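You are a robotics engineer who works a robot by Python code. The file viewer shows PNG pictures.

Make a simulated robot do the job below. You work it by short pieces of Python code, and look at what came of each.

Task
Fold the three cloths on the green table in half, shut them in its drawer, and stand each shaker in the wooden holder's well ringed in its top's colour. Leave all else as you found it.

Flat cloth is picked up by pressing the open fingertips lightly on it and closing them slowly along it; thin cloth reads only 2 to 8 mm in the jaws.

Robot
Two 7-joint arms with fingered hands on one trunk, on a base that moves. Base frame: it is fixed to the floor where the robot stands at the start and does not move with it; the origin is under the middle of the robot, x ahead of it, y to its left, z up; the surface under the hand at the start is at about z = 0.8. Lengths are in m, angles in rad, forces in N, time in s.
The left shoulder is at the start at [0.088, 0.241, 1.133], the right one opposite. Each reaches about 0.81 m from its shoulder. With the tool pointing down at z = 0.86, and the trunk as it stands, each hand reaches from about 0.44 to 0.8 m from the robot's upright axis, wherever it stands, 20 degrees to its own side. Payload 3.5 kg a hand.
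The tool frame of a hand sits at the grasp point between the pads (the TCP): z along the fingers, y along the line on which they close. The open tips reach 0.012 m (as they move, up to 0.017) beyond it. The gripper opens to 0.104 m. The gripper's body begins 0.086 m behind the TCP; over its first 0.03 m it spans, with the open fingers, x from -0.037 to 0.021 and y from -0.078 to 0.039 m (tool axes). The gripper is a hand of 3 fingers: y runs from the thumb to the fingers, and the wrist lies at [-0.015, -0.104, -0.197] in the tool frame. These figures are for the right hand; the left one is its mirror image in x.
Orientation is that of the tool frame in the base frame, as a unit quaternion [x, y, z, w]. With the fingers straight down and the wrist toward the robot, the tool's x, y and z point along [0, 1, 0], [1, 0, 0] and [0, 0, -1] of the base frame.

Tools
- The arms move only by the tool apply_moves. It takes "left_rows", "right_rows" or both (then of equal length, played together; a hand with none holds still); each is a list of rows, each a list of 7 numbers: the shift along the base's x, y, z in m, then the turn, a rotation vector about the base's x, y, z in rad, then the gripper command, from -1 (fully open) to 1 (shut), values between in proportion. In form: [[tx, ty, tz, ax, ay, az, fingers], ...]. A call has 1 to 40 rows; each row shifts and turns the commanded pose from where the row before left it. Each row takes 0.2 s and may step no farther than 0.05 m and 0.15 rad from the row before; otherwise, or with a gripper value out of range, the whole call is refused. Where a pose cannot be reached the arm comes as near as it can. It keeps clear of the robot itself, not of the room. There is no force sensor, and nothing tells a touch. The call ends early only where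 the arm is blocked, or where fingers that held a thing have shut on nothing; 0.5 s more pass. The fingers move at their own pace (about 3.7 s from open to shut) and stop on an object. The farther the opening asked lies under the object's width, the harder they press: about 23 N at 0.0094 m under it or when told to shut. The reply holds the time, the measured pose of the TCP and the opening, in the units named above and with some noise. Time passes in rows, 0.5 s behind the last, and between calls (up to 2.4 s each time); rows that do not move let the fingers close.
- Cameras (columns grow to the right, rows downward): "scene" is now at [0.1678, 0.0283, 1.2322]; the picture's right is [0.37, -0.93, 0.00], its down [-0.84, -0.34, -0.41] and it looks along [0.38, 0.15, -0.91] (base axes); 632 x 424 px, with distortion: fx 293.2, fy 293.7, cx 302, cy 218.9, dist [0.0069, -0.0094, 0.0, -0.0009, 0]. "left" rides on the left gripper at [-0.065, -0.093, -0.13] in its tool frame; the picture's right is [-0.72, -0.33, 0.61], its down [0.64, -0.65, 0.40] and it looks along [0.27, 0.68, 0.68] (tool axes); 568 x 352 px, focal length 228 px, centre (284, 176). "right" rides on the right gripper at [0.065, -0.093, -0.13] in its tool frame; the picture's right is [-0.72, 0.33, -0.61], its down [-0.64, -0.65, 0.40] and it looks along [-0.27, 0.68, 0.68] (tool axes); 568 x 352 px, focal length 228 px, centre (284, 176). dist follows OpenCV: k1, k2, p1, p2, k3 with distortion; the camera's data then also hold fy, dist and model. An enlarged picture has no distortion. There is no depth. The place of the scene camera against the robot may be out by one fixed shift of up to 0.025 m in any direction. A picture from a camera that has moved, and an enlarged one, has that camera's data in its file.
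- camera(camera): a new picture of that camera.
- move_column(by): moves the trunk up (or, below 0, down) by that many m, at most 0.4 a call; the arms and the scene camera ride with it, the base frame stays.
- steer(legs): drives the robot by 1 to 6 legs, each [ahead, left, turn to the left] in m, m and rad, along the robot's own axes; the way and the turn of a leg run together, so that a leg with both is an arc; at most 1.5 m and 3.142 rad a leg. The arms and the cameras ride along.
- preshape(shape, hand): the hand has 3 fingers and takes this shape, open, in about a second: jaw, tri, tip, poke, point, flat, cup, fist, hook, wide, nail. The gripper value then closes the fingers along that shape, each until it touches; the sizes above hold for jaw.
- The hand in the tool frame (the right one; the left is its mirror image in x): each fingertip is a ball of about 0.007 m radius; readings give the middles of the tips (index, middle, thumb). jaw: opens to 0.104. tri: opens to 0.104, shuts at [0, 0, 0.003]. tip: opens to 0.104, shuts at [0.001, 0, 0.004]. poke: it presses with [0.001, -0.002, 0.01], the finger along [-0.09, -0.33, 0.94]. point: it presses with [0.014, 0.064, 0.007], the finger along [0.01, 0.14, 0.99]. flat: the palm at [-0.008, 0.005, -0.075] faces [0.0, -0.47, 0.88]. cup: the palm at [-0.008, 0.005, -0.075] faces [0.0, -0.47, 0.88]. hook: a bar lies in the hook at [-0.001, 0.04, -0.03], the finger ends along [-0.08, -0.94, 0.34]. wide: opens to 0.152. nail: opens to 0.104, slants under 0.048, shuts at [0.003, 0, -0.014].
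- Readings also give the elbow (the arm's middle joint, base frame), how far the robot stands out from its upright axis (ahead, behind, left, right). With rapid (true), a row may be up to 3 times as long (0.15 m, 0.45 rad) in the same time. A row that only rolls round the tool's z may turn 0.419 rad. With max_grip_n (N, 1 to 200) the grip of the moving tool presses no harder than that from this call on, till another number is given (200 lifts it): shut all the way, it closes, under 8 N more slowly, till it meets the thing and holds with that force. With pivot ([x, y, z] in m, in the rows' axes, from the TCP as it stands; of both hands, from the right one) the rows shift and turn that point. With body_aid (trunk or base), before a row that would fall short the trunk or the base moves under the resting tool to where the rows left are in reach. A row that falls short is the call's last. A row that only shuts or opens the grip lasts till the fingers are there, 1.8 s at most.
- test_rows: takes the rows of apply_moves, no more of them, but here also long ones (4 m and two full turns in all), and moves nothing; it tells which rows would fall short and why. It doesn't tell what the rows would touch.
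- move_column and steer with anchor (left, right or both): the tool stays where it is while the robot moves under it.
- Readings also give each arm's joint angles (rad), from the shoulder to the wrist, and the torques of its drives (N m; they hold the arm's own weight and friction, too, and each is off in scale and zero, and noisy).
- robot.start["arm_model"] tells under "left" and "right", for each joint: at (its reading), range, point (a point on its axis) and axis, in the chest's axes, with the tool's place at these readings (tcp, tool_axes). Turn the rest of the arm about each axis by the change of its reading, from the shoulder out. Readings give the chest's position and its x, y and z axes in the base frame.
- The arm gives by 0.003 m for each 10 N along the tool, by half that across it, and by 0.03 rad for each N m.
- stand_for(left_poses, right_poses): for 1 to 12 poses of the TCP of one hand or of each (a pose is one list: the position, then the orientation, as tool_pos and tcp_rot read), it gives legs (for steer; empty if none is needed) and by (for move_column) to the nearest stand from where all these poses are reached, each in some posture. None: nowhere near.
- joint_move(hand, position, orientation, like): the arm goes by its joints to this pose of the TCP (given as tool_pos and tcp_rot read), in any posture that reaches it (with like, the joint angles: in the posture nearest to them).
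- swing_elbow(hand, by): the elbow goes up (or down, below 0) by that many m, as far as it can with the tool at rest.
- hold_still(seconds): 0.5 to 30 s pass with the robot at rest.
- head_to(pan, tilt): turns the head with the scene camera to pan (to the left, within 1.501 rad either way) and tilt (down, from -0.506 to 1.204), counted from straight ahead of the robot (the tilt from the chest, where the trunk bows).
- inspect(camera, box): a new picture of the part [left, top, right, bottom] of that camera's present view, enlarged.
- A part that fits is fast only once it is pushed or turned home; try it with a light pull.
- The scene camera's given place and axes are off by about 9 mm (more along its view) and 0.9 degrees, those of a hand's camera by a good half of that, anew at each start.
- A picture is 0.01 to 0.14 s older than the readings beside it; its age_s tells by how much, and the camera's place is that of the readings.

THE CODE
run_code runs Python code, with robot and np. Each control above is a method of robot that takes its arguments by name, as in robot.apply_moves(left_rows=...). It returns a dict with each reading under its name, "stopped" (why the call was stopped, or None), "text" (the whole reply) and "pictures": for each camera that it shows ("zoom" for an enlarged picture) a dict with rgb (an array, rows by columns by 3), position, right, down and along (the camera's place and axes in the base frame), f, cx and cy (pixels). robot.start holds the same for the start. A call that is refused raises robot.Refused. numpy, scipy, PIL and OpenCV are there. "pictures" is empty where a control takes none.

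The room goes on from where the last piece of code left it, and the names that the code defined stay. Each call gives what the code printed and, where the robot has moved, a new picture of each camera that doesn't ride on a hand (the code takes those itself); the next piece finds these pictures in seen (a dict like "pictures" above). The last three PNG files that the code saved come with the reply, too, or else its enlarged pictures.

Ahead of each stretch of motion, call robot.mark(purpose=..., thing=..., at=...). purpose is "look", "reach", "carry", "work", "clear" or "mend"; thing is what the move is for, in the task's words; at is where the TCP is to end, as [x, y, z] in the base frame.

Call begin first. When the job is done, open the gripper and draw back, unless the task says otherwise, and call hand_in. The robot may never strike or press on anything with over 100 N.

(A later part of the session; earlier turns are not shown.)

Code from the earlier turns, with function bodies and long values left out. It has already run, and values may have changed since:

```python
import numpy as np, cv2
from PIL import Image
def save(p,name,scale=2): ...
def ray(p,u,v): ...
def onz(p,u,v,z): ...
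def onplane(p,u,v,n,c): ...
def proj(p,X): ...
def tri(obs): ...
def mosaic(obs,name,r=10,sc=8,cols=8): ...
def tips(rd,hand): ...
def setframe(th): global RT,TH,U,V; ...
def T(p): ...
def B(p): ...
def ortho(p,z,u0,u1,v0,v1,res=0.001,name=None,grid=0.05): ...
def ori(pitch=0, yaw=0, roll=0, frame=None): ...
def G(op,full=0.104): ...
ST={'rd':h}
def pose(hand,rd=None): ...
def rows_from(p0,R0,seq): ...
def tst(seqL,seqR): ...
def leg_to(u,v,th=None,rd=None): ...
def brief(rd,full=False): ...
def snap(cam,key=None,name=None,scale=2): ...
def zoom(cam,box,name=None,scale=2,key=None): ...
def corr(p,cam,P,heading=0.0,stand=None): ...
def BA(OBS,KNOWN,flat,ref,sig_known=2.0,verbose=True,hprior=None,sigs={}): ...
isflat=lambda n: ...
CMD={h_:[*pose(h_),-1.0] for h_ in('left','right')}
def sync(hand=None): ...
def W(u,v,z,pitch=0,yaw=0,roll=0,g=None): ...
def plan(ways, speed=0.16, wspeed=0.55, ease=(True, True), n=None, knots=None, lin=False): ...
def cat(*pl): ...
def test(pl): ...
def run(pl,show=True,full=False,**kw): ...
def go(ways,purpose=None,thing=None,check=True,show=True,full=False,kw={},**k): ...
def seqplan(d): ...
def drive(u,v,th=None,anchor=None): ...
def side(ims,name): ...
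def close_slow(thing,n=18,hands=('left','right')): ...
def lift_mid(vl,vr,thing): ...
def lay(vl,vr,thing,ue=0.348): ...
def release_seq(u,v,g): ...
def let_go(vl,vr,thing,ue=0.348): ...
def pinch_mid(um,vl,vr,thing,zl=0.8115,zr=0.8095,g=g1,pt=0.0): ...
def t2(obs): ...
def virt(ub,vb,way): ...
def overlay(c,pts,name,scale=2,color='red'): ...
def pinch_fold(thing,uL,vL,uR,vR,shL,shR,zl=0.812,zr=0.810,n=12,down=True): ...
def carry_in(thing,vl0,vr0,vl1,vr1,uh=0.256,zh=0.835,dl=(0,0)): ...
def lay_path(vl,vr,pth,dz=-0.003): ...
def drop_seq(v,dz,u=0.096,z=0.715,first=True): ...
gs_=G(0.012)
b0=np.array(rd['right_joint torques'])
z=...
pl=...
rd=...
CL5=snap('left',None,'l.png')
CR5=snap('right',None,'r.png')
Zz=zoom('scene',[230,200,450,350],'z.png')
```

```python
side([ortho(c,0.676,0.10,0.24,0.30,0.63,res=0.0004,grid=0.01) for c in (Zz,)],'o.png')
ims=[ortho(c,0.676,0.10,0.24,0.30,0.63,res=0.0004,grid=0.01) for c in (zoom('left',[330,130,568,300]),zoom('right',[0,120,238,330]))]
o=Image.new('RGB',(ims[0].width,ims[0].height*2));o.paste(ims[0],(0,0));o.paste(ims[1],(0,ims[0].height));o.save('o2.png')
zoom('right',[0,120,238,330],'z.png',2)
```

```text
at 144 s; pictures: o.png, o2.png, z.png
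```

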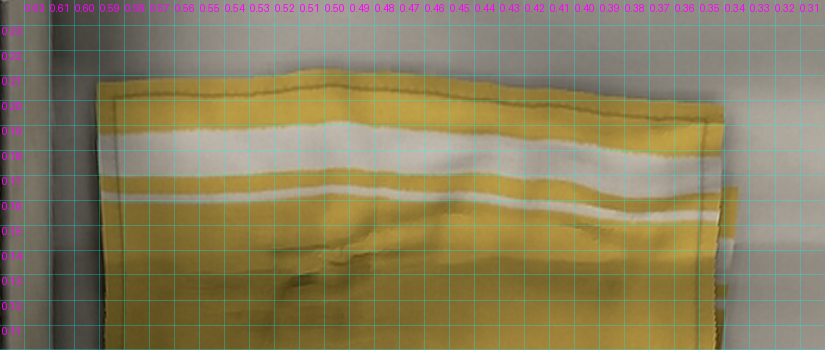

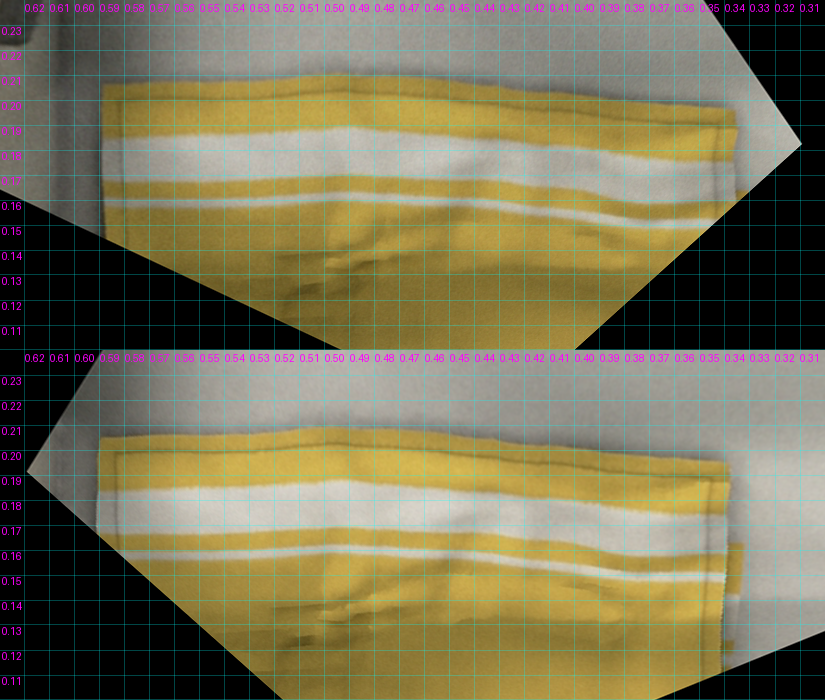

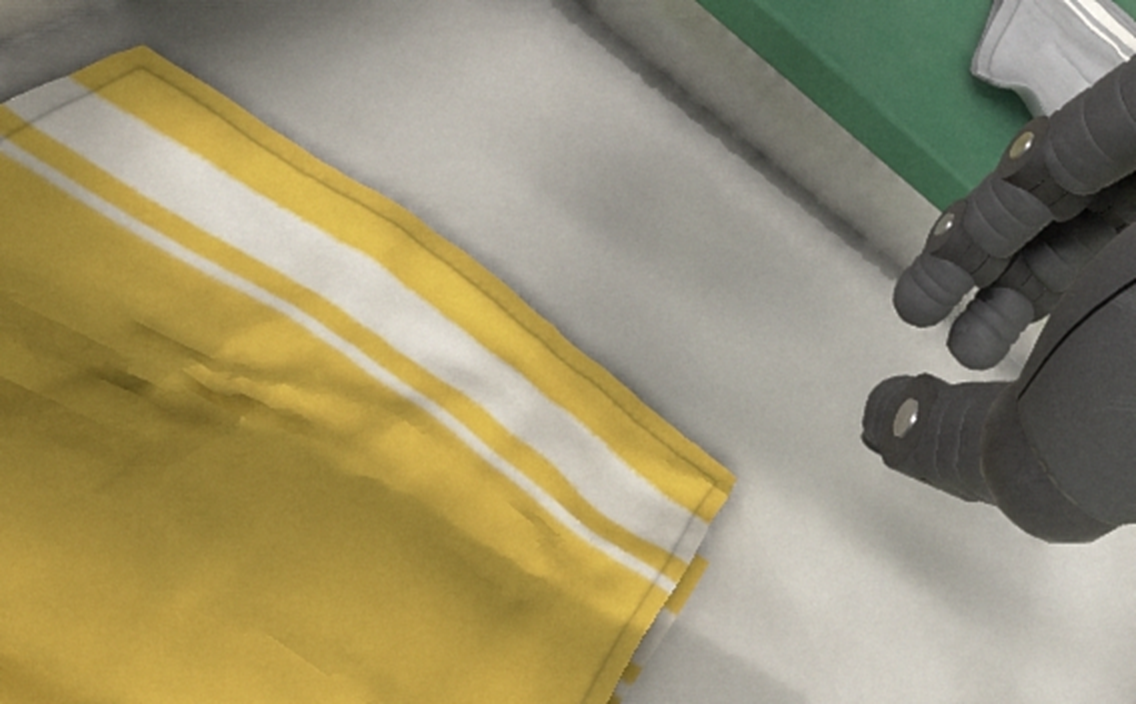

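```python
g28=G(0.028)
def strip_push(thing,uL,vL,uR,vR,dL,dR,zl=0.6893,zr=0.6873):
    pl=plan(dict(left=[W(uL,vL,0.76,-6,g=g28),W(uL,vL,zl+0.010,-10,g=g28)],right=[W(uR,vR,0.76,-6,g=g28),W(uR,vR,zr+0.010,-10,g=g28)]),speed=0.15)
    d={}
    for h_,(u,v,z,dd) in dict(left=(uL,vL,zl,dL),right=(uR,vR,zr,dR)).items():
        d[h_]=pl[h_][1]+[W(u,v,z+0.004,-10,g=g28),W(u,v,z,-10,g=g28),W(u,v,z,-10,g=g28)]+[W(u-dd*f,v,z,-10,g=g28) for f in(0.12,0.32,0.55,0.78,0.94,1)]
    pl=seqplan(d)
    robot.mark(purpose='mend',thing=thing,at=B([uR-dR,vR,zr]).tolist())
    if test(pl): return run(pl,full=True)
rd=strip_push('yellow cloth',0.179,0.548,0.1695,0.372,0.020,0.024)
CL5=snap('left',None,'l.png');CR5=snap('right',None,'r.png');Zz=zoom('scene',[230,200,450,350],'z.png')
```

```text
TEST 17 rows: every row is in reach
t 147.7 stopped None base uv [-0.335   0.5206] hd-TH 0.0040 chest [-0.2668  0.5164  1.1361] out [0.56, 0.24, 0.35, 0.45]
  left [0.16   0.5486 0.6907] yaw,roll,pitch [-0.1  0.  -9.6] open 0.0269 elbow [-0.058   0.8006  0.9   ] q [0.833, 0.232, -1.122, 1.567, 0.25, -1.435, 1.084] tq [12.4, -0.88, 4.59, 3.54, 0.01, -0.03, -0.04]
     tips [[-0.0062, 0.0208, 0.0039], [0.0102, 0.0215, 0.004], [0.0001, -0.0232, 0.0029]] [0.1799 0.5423 0.6834 0.1806 0.5587 0.6832 0.1367 0.5487 0.6917]
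  right [0.147  0.3737 0.6892] yaw,roll,pitch [ 0.  -0.1 -9.8] open 0.0286 elbow [-0.091   0.1355  0.913 ] q [0.756, 0.564, -1.058, 1.794, 0.356, -1.347, 1.03] tq [7.11, 1.1, 3.46, 2.85, -0.03, 0.09, 0.02]
     tips [[0.0068, 0.0218, 0.0045], [-0.0105, 0.0209, 0.0036], [0.0, -0.0205, 0.0023]] [0.1677 0.3805 0.681  0.167  0.3632 0.6821 0.1264 0.3737 0.6904]
at 148 s; pictures: scene, l.png, r.png, z.png
```

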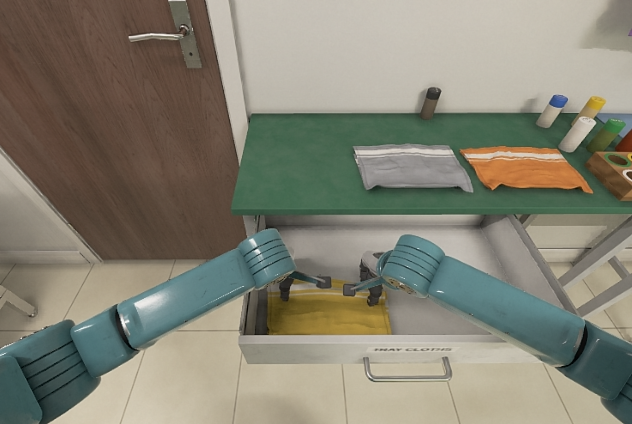

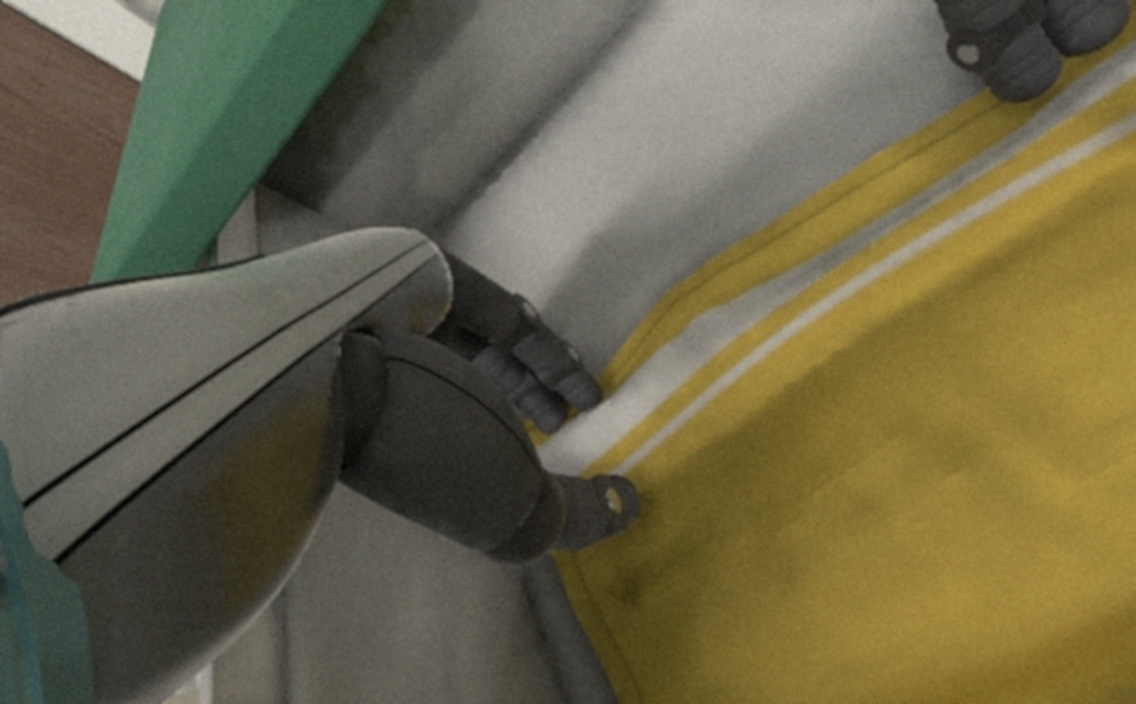

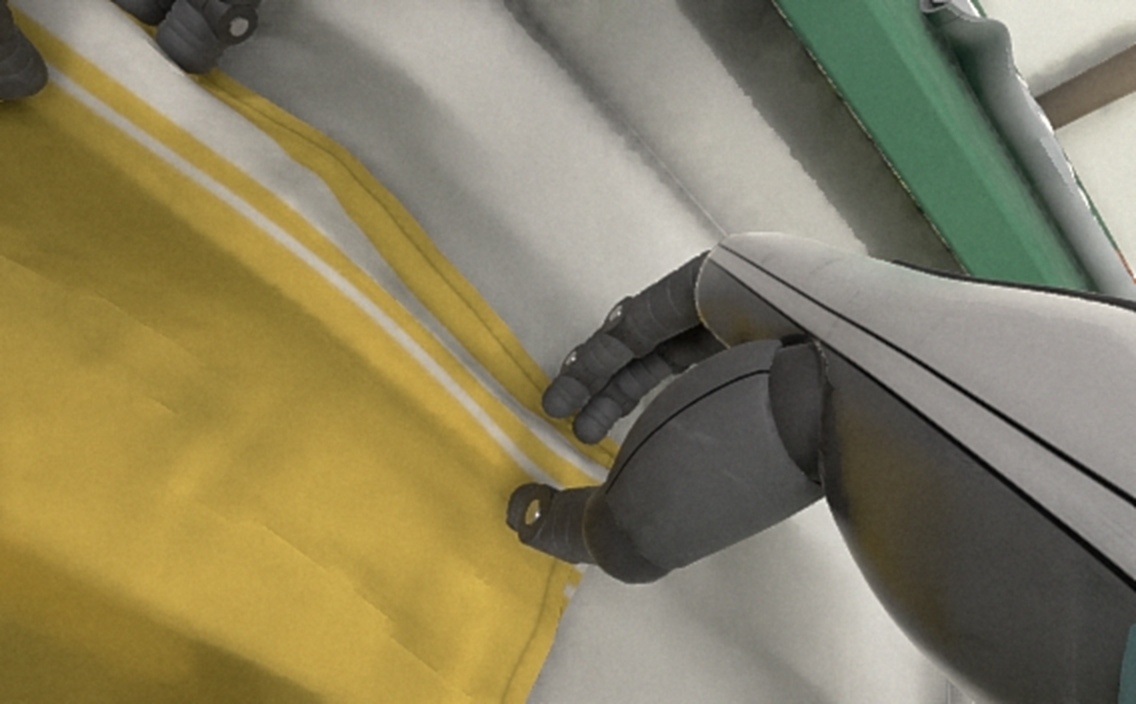

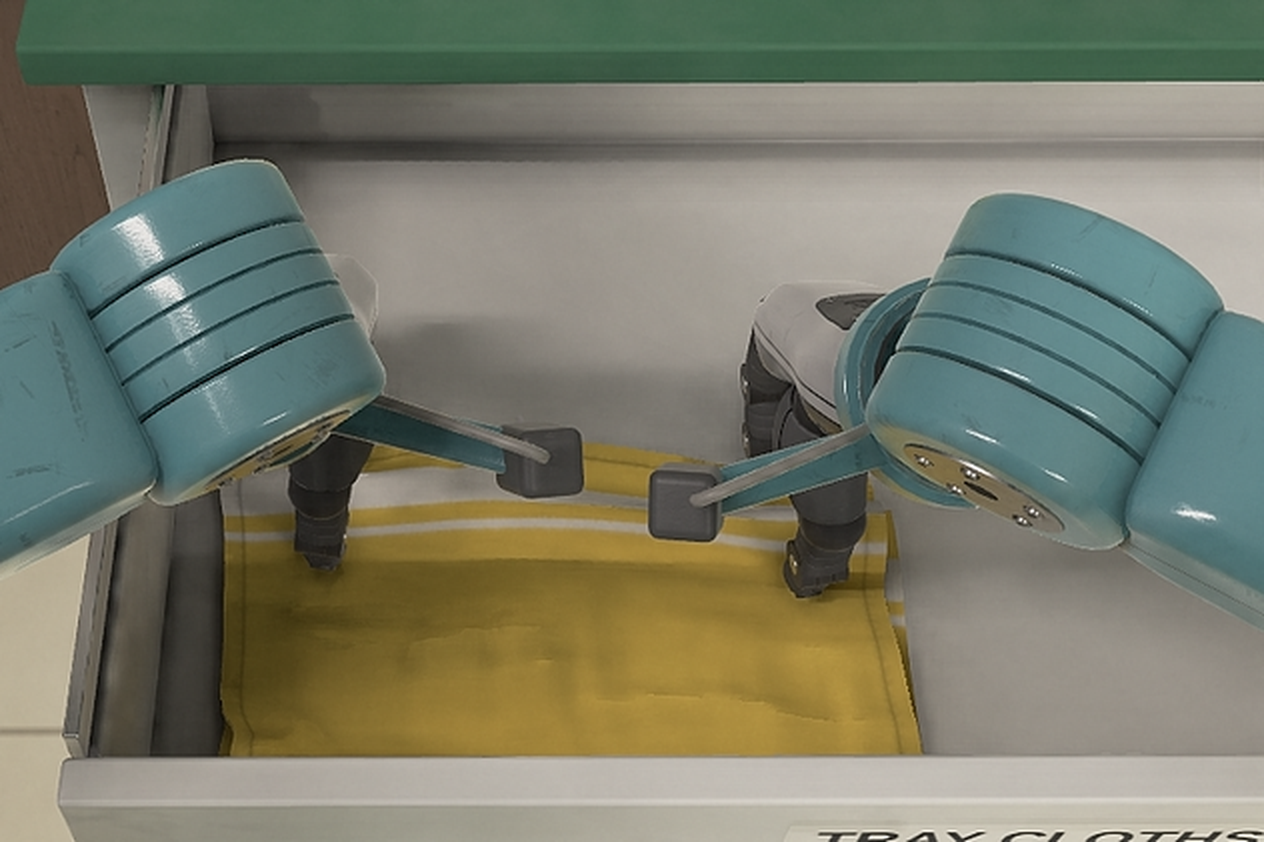

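```python
def WF(u,v,z,pitch,g,yf=0.0213):
    R=ori(pitch);return (B([u,v,z])-R.apply([0,yf,0.004]),R,g)
def sweep(u0,v,z0):
    s=[WF(u0-0.002,v,z0,-14,g28),WF(u0-0.004,v,z0,-20,g28),WF(u0-0.006,v,z0+0.001,-25,g28),WF(u0-0.009,v,z0+0.005,-28,g28),WF(u0-0.015,v,z0+0.0085,-28,g28)]
    return s+[WF(u,v,z0+0.009,-28,g28) for u in np.linspace(u0-0.015,0.092,7)[1:]]+[WF(0.088,v,z0+0.011,-28,g28)]
pl=seqplan(dict(left=sweep(0.1793,0.548,0.6817),right=sweep(0.1658,0.372,0.6797)))
robot.mark(purpose='mend',thing='yellow cloth',at=[float(x) for x in pl['right'][1][-1][0]])
if test(pl): rd=run(pl,full=True)
CL5=snap('left',None,'l.png');CR5=snap('right',None,'r.png');Zz=zoom('scene',[230,200,450,350],'z.png')
```

```text
TEST 12 rows: every row is in reach
t 150.6 stopped None base uv [-0.335   0.5206] hd-TH 0.0040 chest [-0.2663  0.5164  1.1359] out [0.48, 0.24, 0.36, 0.46]
  left [0.0709 0.5487 0.7068] yaw,roll,pitch [  0.   -0.1 -27.8] open 0.0277 elbow [-0.0671  0.8046  0.893 ] q [0.789, 0.243, -1.068, 1.721, 0.499, -1.712, 1.091] tq [12.59, -1.3, 5.65, 4.68, -0.12, 0.09, 0.01]
     tips [[-0.0062, 0.0208, 0.0039], [0.0102, 0.0215, 0.004], [0.0001, -0.0232, 0.0029]] [0.0875 0.5425 0.6937 0.088  0.5589 0.6932 0.049  0.5488 0.715 ]
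  right [0.0717 0.3736 0.7047] yaw,roll,pitch [  0.1   0.2 -27.9] open 0.0288 elbow [-0.0899  0.1295  0.918 ] q [0.77, 0.586, -1.033, 1.888, 0.654, -1.593, 1.021] tq [8.38, 1.18, 4.5, 3.27, -0.04, 0.13, -0.01]
     tips [[0.0058, 0.0218, 0.0037], [-0.0105, 0.0209, 0.0036], [0.0, -0.0205, 0.0023]] [0.0892 0.3795 0.6912 0.0885 0.3632 0.6917 0.0525 0.3736 0.7123]
at 151 s; pictures: scene, l.png, r.png, z.png
```

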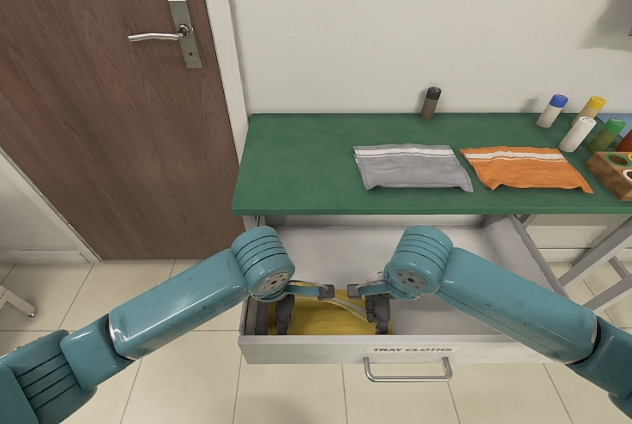

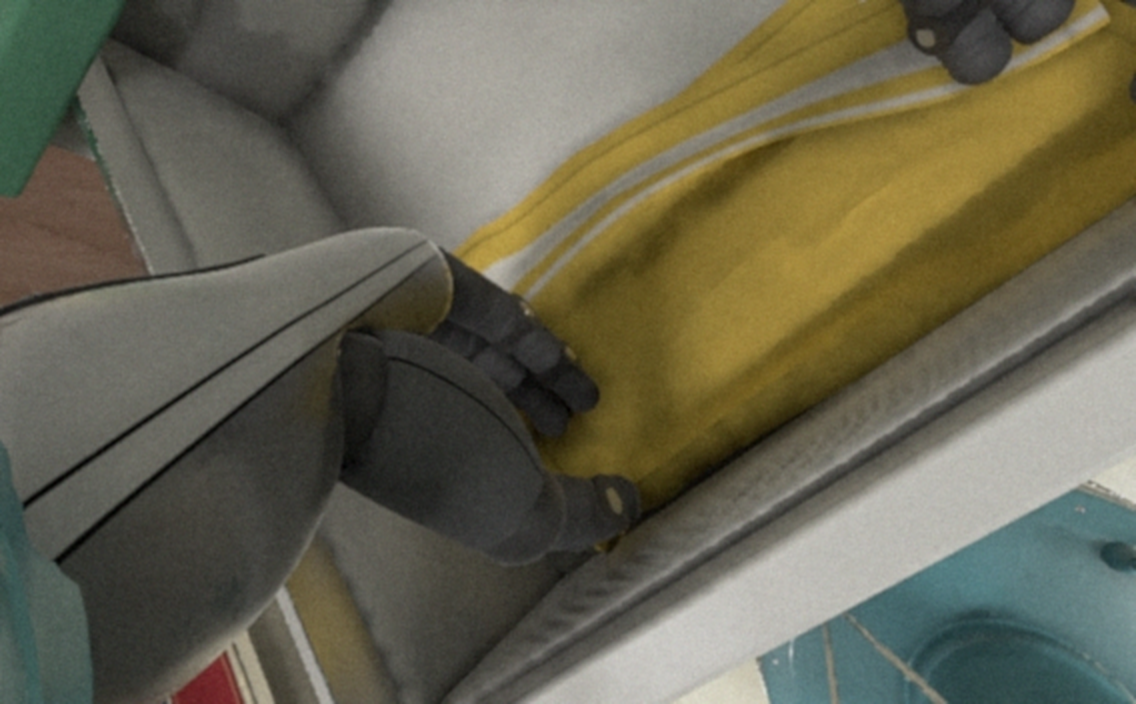

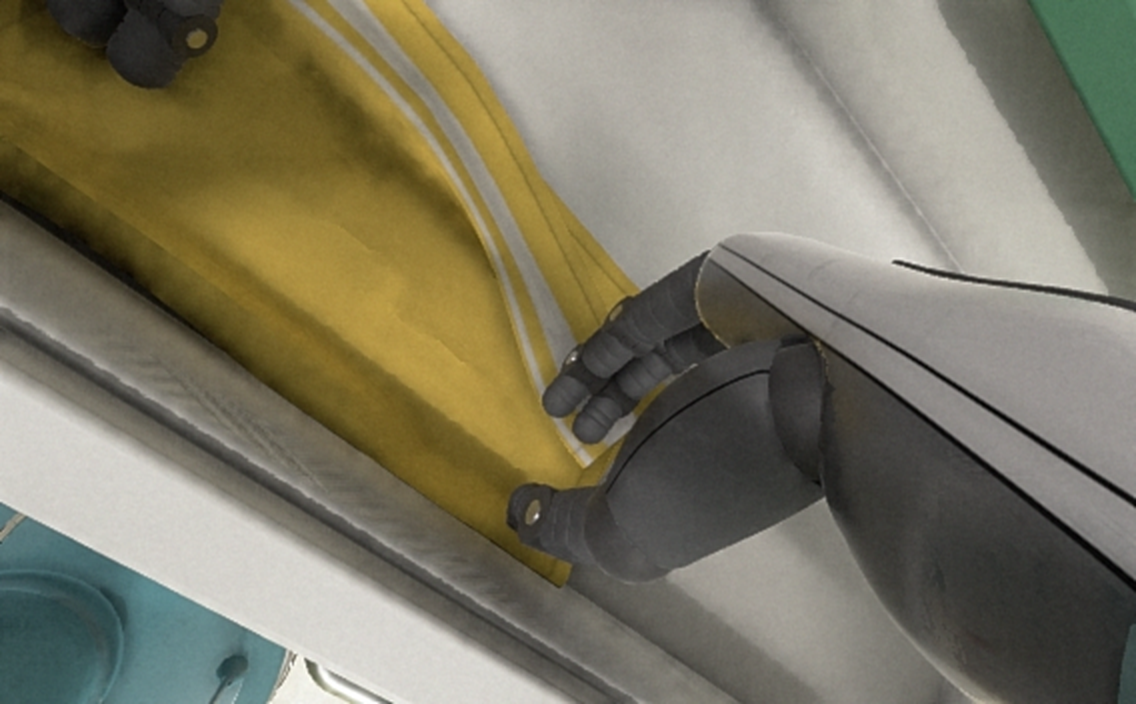

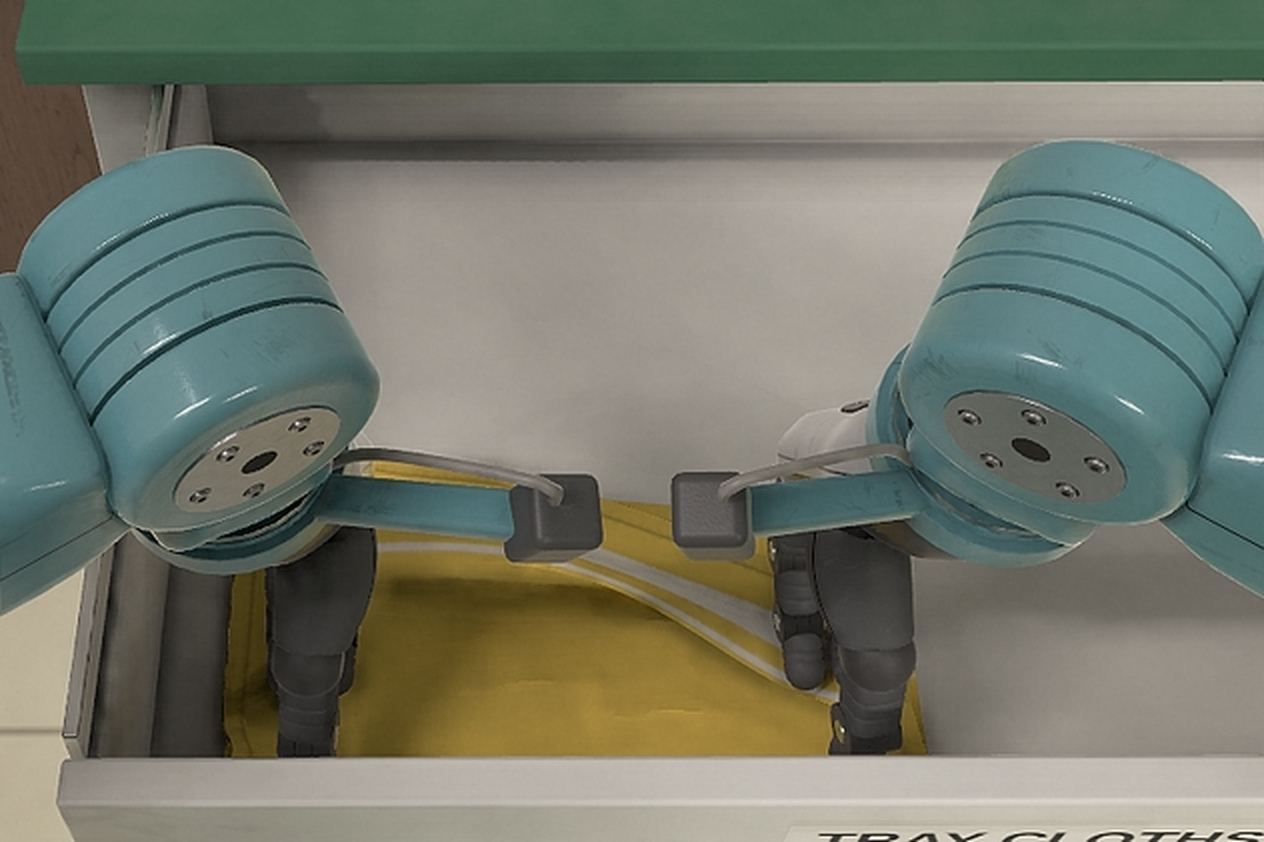

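```python
ZL=zoom('left',[200,0,568,230],'z1.png',2);ZR=zoom('right',[100,0,400,300],'z2.png',2)
side([ortho(c,0.682,0.02,0.24,0.30,0.63,res=0.00052,grid=0.01) for c in (CL5,CR5)],'o.png')
```

```text
at 151 s; pictures: z1.png, z2.png, o.png
```

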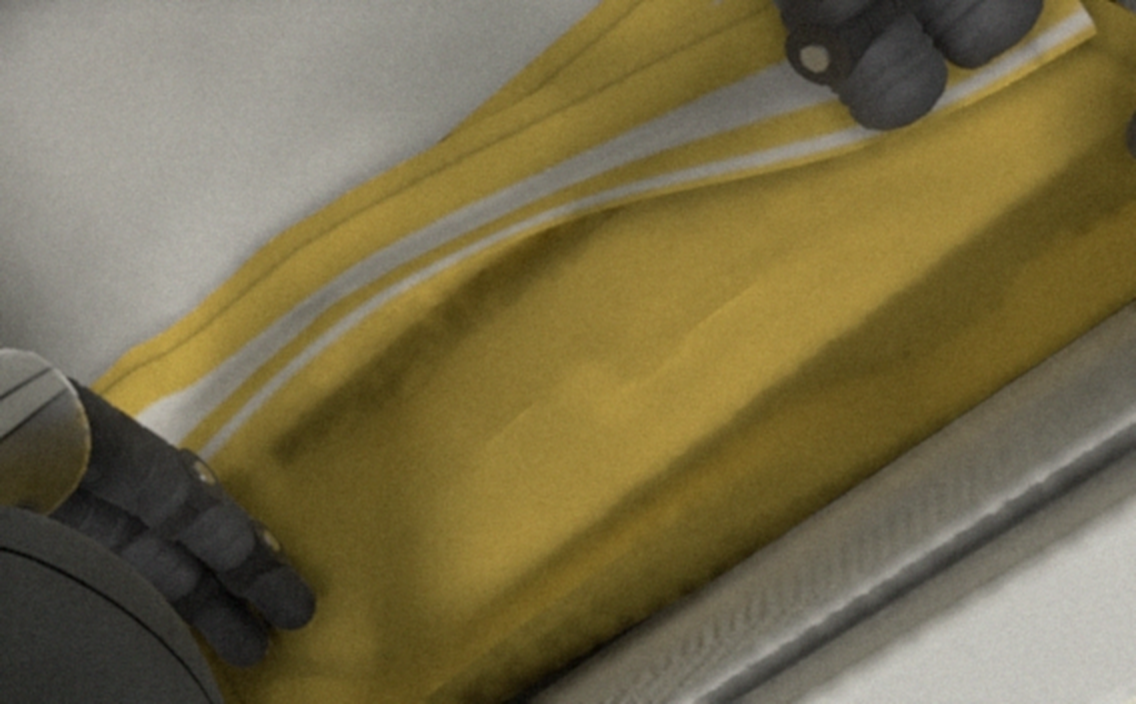

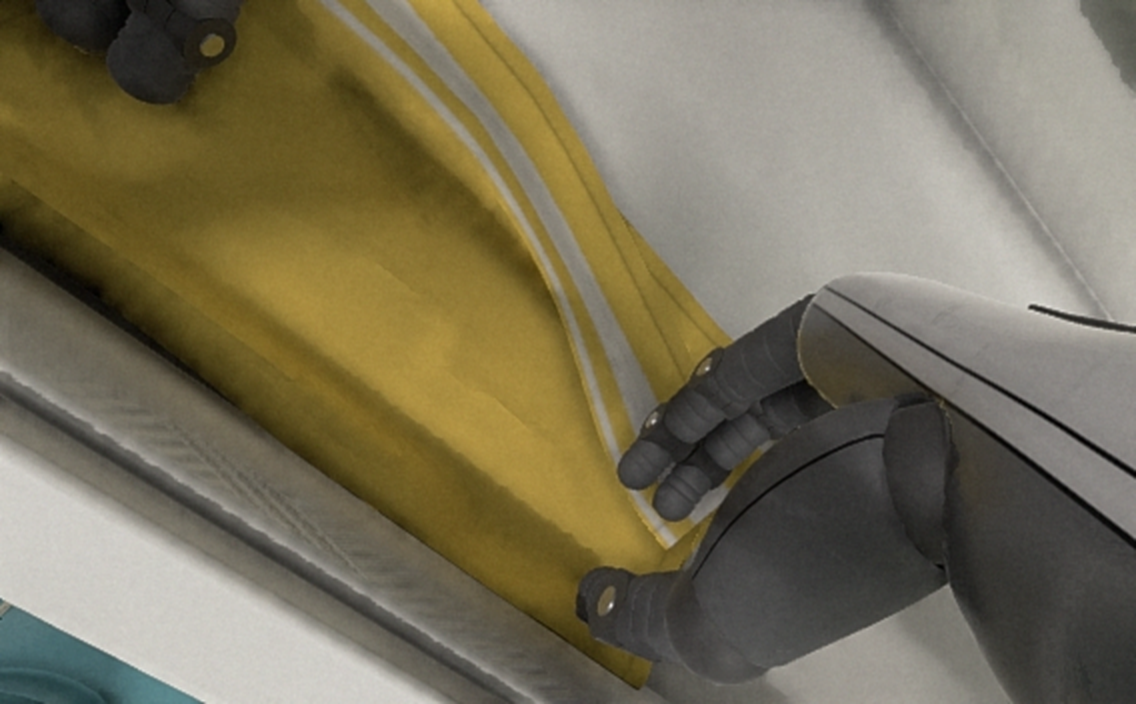

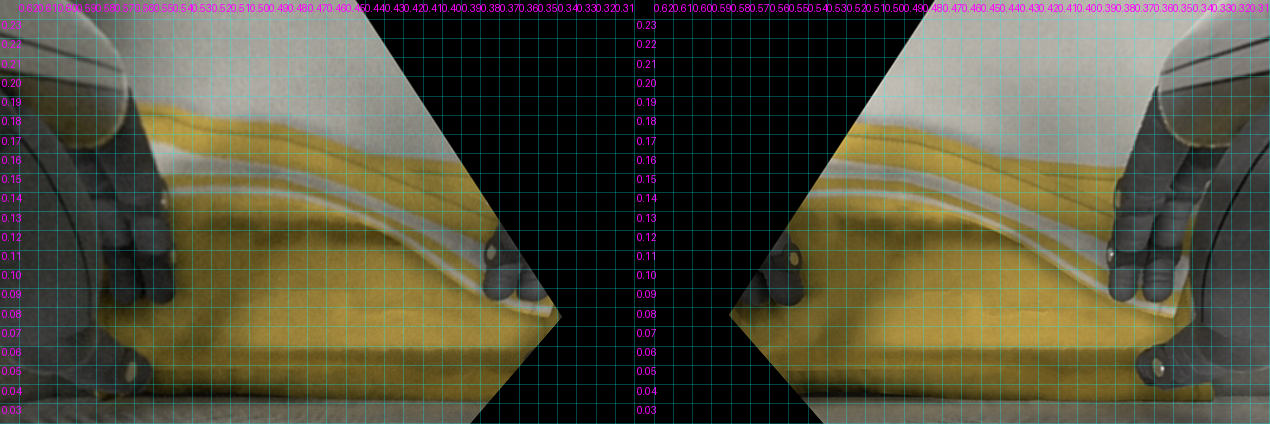

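```python
pl=seqplan(dict(right=[WF(u,0.372,z,-28,g28) for u,z in((0.090,0.689),(0.096,0.688),(0.106,0.688),(0.117,0.6875),(0.127,0.687),(0.132,0.687))]))
robot.mark(purpose='mend',thing='yellow cloth',at=[float(x) for x in pl['right'][1][-1][0]])
if test(pl): rd=run(pl,full=True)
CL5=snap('left',None,'l.png');CR5=snap('right',None,'r.png')
side([ortho(c,0.682,0.02,0.24,0.30,0.63,res=0.00052,grid=0.01) for c in (CL5,CR5)],'o.png')
```

```text
TEST 6 rows: every row is in reach
t 152.2 stopped None base uv [-0.335   0.5206] hd-TH 0.0040 chest [-0.2663  0.5165  1.1359] out [0.53, 0.24, 0.36, 0.44]
  left [0.0713 0.5487 0.7065] yaw,roll,pitch [ -0.   -0.  -27.7] open 0.0277 elbow [-0.0671  0.8046  0.893 ] q [0.789, 0.243, -1.068, 1.717, 0.499, -1.712, 1.089] tq [13.15, -1.52, 5.74, 4.53, -0.14, 0.21, -0.04]
     tips [[-0.0062, 0.0208, 0.0039], [0.0102, 0.0215, 0.004], [0.0001, -0.0232, 0.0029]] [0.0879 0.5425 0.6934 0.0885 0.5589 0.693  0.0494 0.5488 0.7147]
  right [0.1163 0.3741 0.7014] yaw,roll,pitch [  0.1   0.2 -27.9] open 0.0288 elbow [-0.0682  0.1485  0.923 ] q [0.843, 0.517, -1.014, 1.7, 0.684, -1.55, 0.922] tq [9.75, 0.81, 4.37, 3.29, -0.23, 0.28, 0.02]
     tips [[0.0063, 0.0211, 0.0043], [-0.0105, 0.0209, 0.0036], [0.0, -0.0205, 0.0023]] [0.1329 0.3804 0.6877 0.1331 0.3636 0.6884 0.0971 0.374  0.709 ]
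at 152 s; pictures: scene, l.png, r.png, o.png
```

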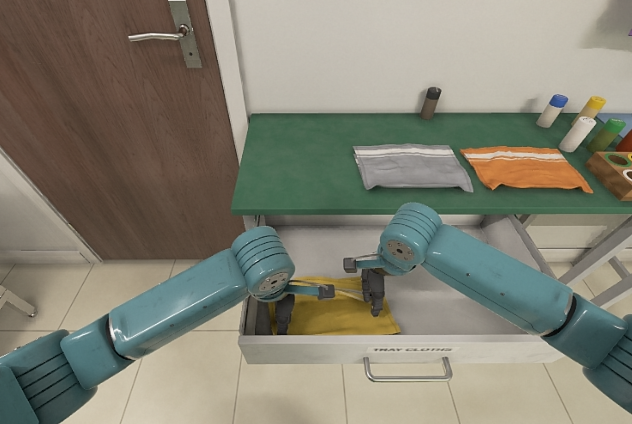

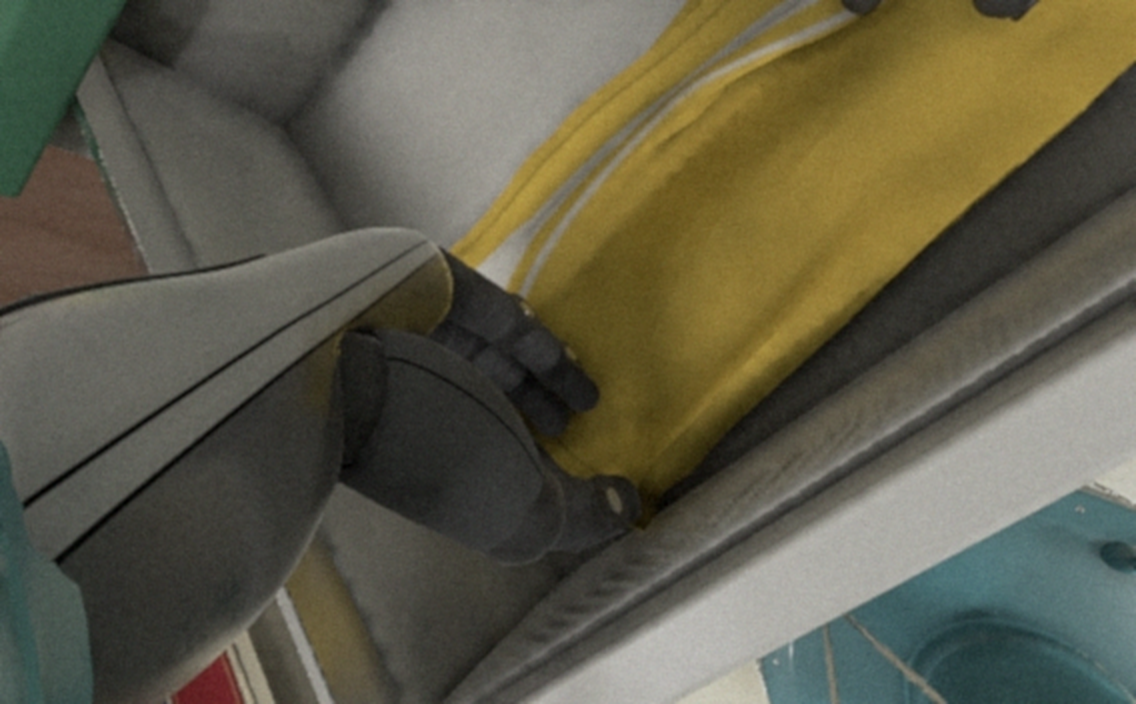

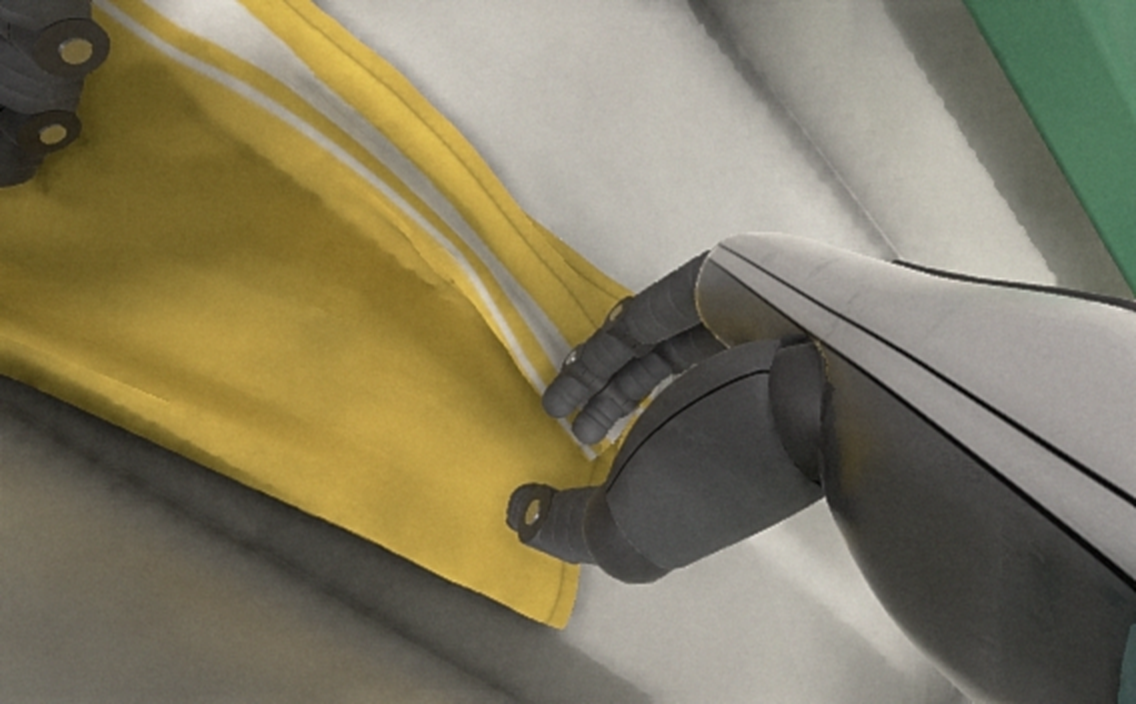

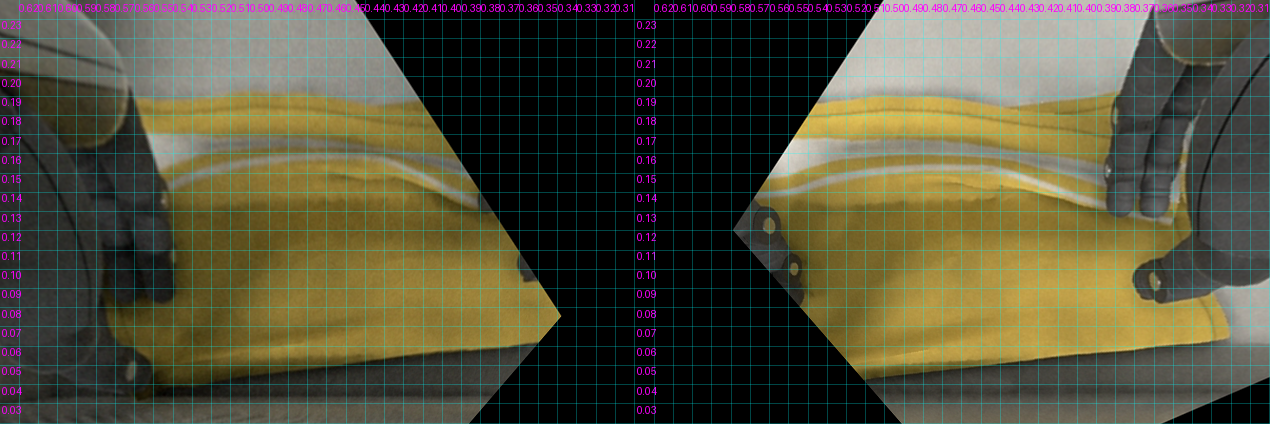

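```python
brief(ST['rd'],True)
print({h_:(T(CMD[h_][0]),CMD[h_][2]) for h_ in CMD})
Zz=zoom('scene',[250,250,430,350],'z.png');ZR=zoom('right',[180,60,380,340],'z2.png',2)
```

```text
t 152.2 stopped None base uv [-0.335   0.5206] hd-TH 0.0040 chest [-0.2663  0.5165  1.1359] out [0.53, 0.24, 0.36, 0.44]
  left [0.0713 0.5487 0.7065] yaw,roll,pitch [ -0.   -0.  -27.7] open 0.0277 elbow [-0.0671  0.8046  0.893 ] q [0.789, 0.243, -1.068, 1.717, 0.499, -1.712, 1.089] tq [13.15, -1.52, 5.74, 4.53, -0.14, 0.21, -0.04]
     tips [[-0.0062, 0.0208, 0.0039], [0.0102, 0.0215, 0.004], [0.0001, -0.0232, 0.0029]] [0.0879 0.5425 0.6934 0.0885 0.5589 0.693  0.0494 0.5488 0.7147]
  right [0.1163 0.3741 0.7014] yaw,roll,pitch [  0.1   0.2 -27.9] open 0.0288 elbow [-0.0682  0.1485  0.923 ] q [0.843, 0.517, -1.014, 1.7, 0.684, -1.55, 0.922] tq [9.75, 0.81, 4.37, 3.29, -0.23, 0.28, 0.02]
     tips [[0.0063, 0.0211, 0.0043], [-0.0105, 0.0209, 0.0036], [0.0, -0.0205, 0.0023]] [0.1329 0.3804 0.6877 0.1331 0.3636 0.6884 0.0971 0.374  0.709 ]
{'left': (array([0.0711, 0.548 , 0.7062]), 0.46153846153846145), 'right': (array([0.1151, 0.372 , 0.7005]), 0.46153846153846145)}
at 152 s; pictures: z.png, z2.png
```

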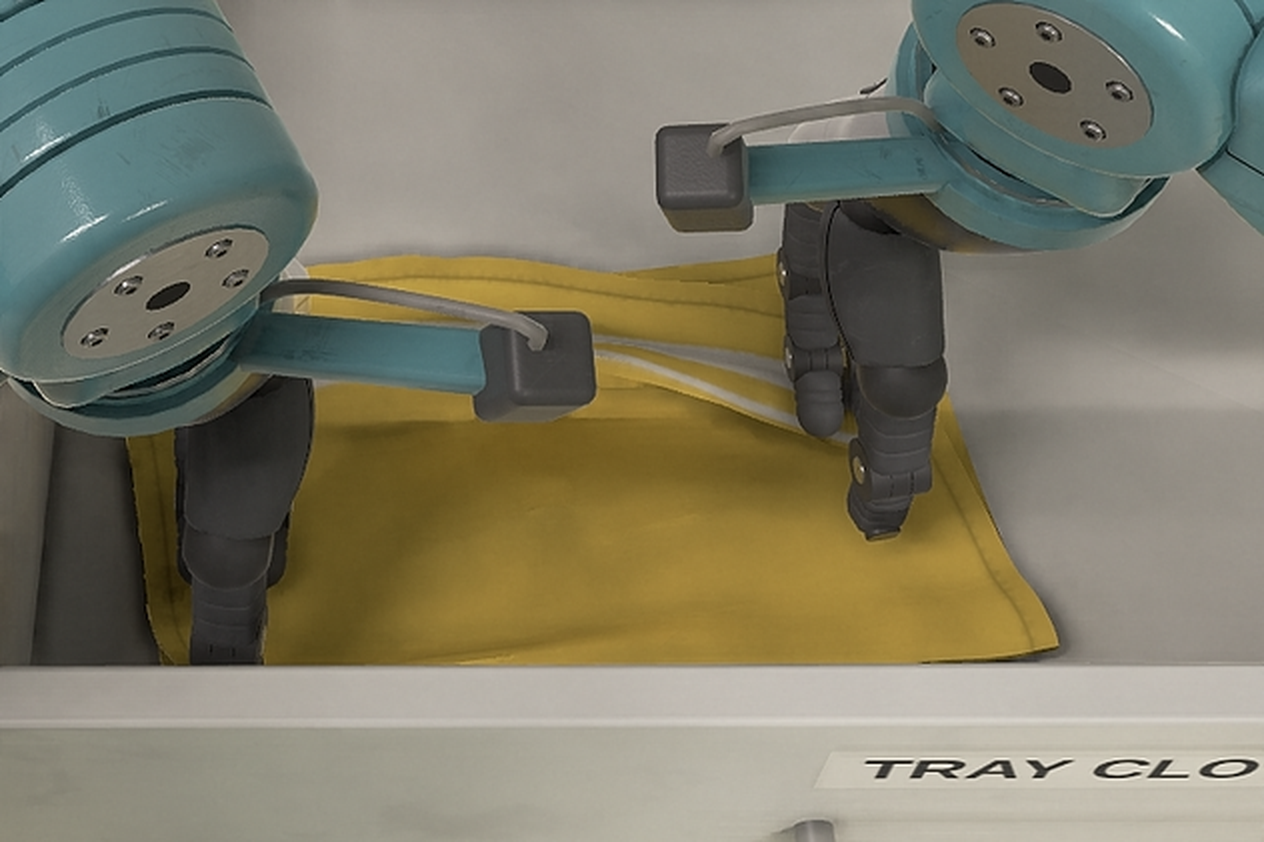

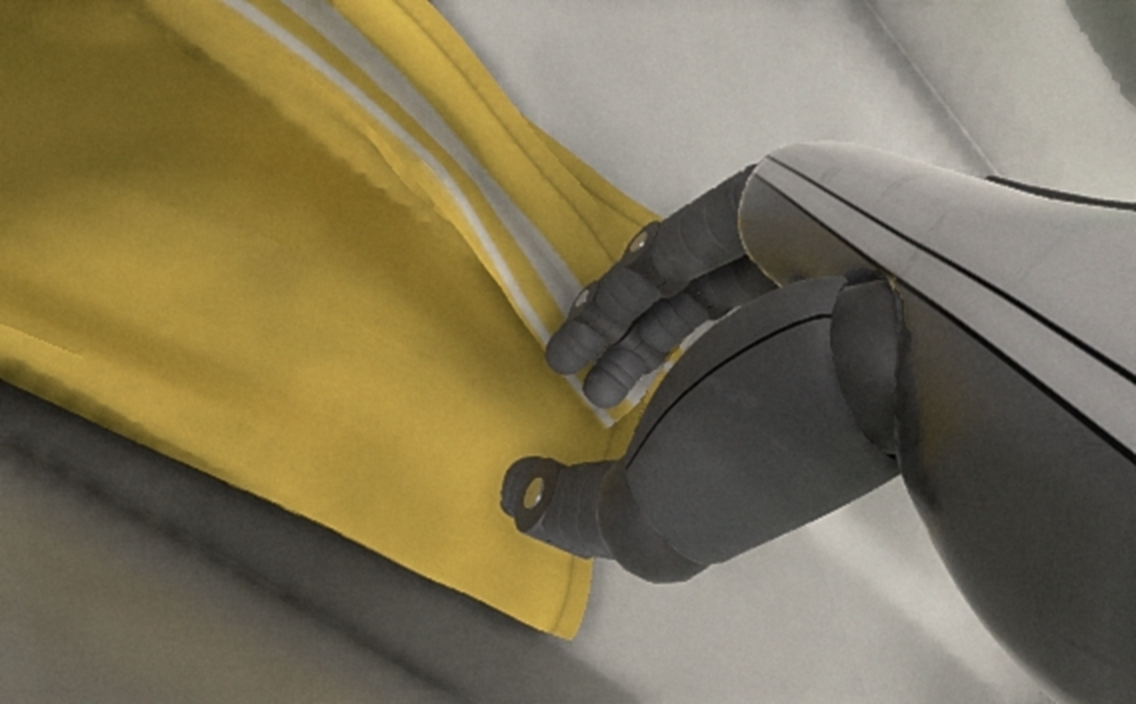

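```python
fr=(0.08,0.22,0.4,0.6,0.78,0.92,1)
sl=[WF(0.088,0.548,0.687,-28,g28),WF(0.088,0.548,0.6843,-28,g28)]+[WF(0.088+0.062*f,0.548,0.6843,-28+14*f,g28) for f in fr]
sr=[WF(0.132,0.372,0.687,-28,g28),WF(0.132,0.372,0.6865,-28,g28)]+[WF(0.132+0.040*f,0.372,0.6865,-28+20*f,g28) for f in fr]
pl=seqplan(dict(left=sl,right=sr))
robot.mark(purpose='mend',thing='yellow cloth',at=[float(x) for x in sr[-1][0]])
if test(pl): rd=run(pl,full=True)
CL5=snap('left',None,'l.png');CR5=snap('right',None,'r.png');Zz=zoom('scene',[250,240,430,350],'z.png')
```

```text
TEST 9 rows: every row is in reach
t 154.4 stopped None base uv [-0.335   0.5206] hd-TH 0.0040 chest [-0.2667  0.5165  1.1365] out [0.55, 0.24, 0.36, 0.46]
  left [0.1302 0.5485 0.6932] yaw,roll,pitch [  0.    0.1 -13.9] open 0.0277 elbow [-0.0639  0.8047  0.896 ] q [0.805, 0.244, -1.115, 1.641, 0.297, -1.52, 1.091] tq [14.4, -2.3, 6.21, 4.22, -0.31, 0.41, -0.09]
     tips [[-0.0062, 0.0208, 0.0039], [0.0102, 0.0215, 0.004], [0.0001, -0.0232, 0.0029]] [0.1495 0.5423 0.6844 0.1501 0.5587 0.6842 0.107  0.5486 0.696 ]
  right [0.1517 0.3738 0.6943] yaw,roll,pitch [ 0.1 -0.1 -8. ] open 0.0288 elbow [-0.089   0.1331  0.917 ] q [0.771, 0.574, -1.077, 1.808, 0.339, -1.335, 1.054] tq [8.2, 1.59, 4.36, 3.59, -0.4, 0.41, 0.07]
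     tips [[0.0063, 0.0211, 0.0043], [-0.0105, 0.0209, 0.0036], [0.0, -0.0205, 0.0023]] [0.172  0.3802 0.6871 0.172  0.3634 0.6878 0.1311 0.3738 0.6949]
at 154 s; pictures: scene, l.png, r.png, z.png
```

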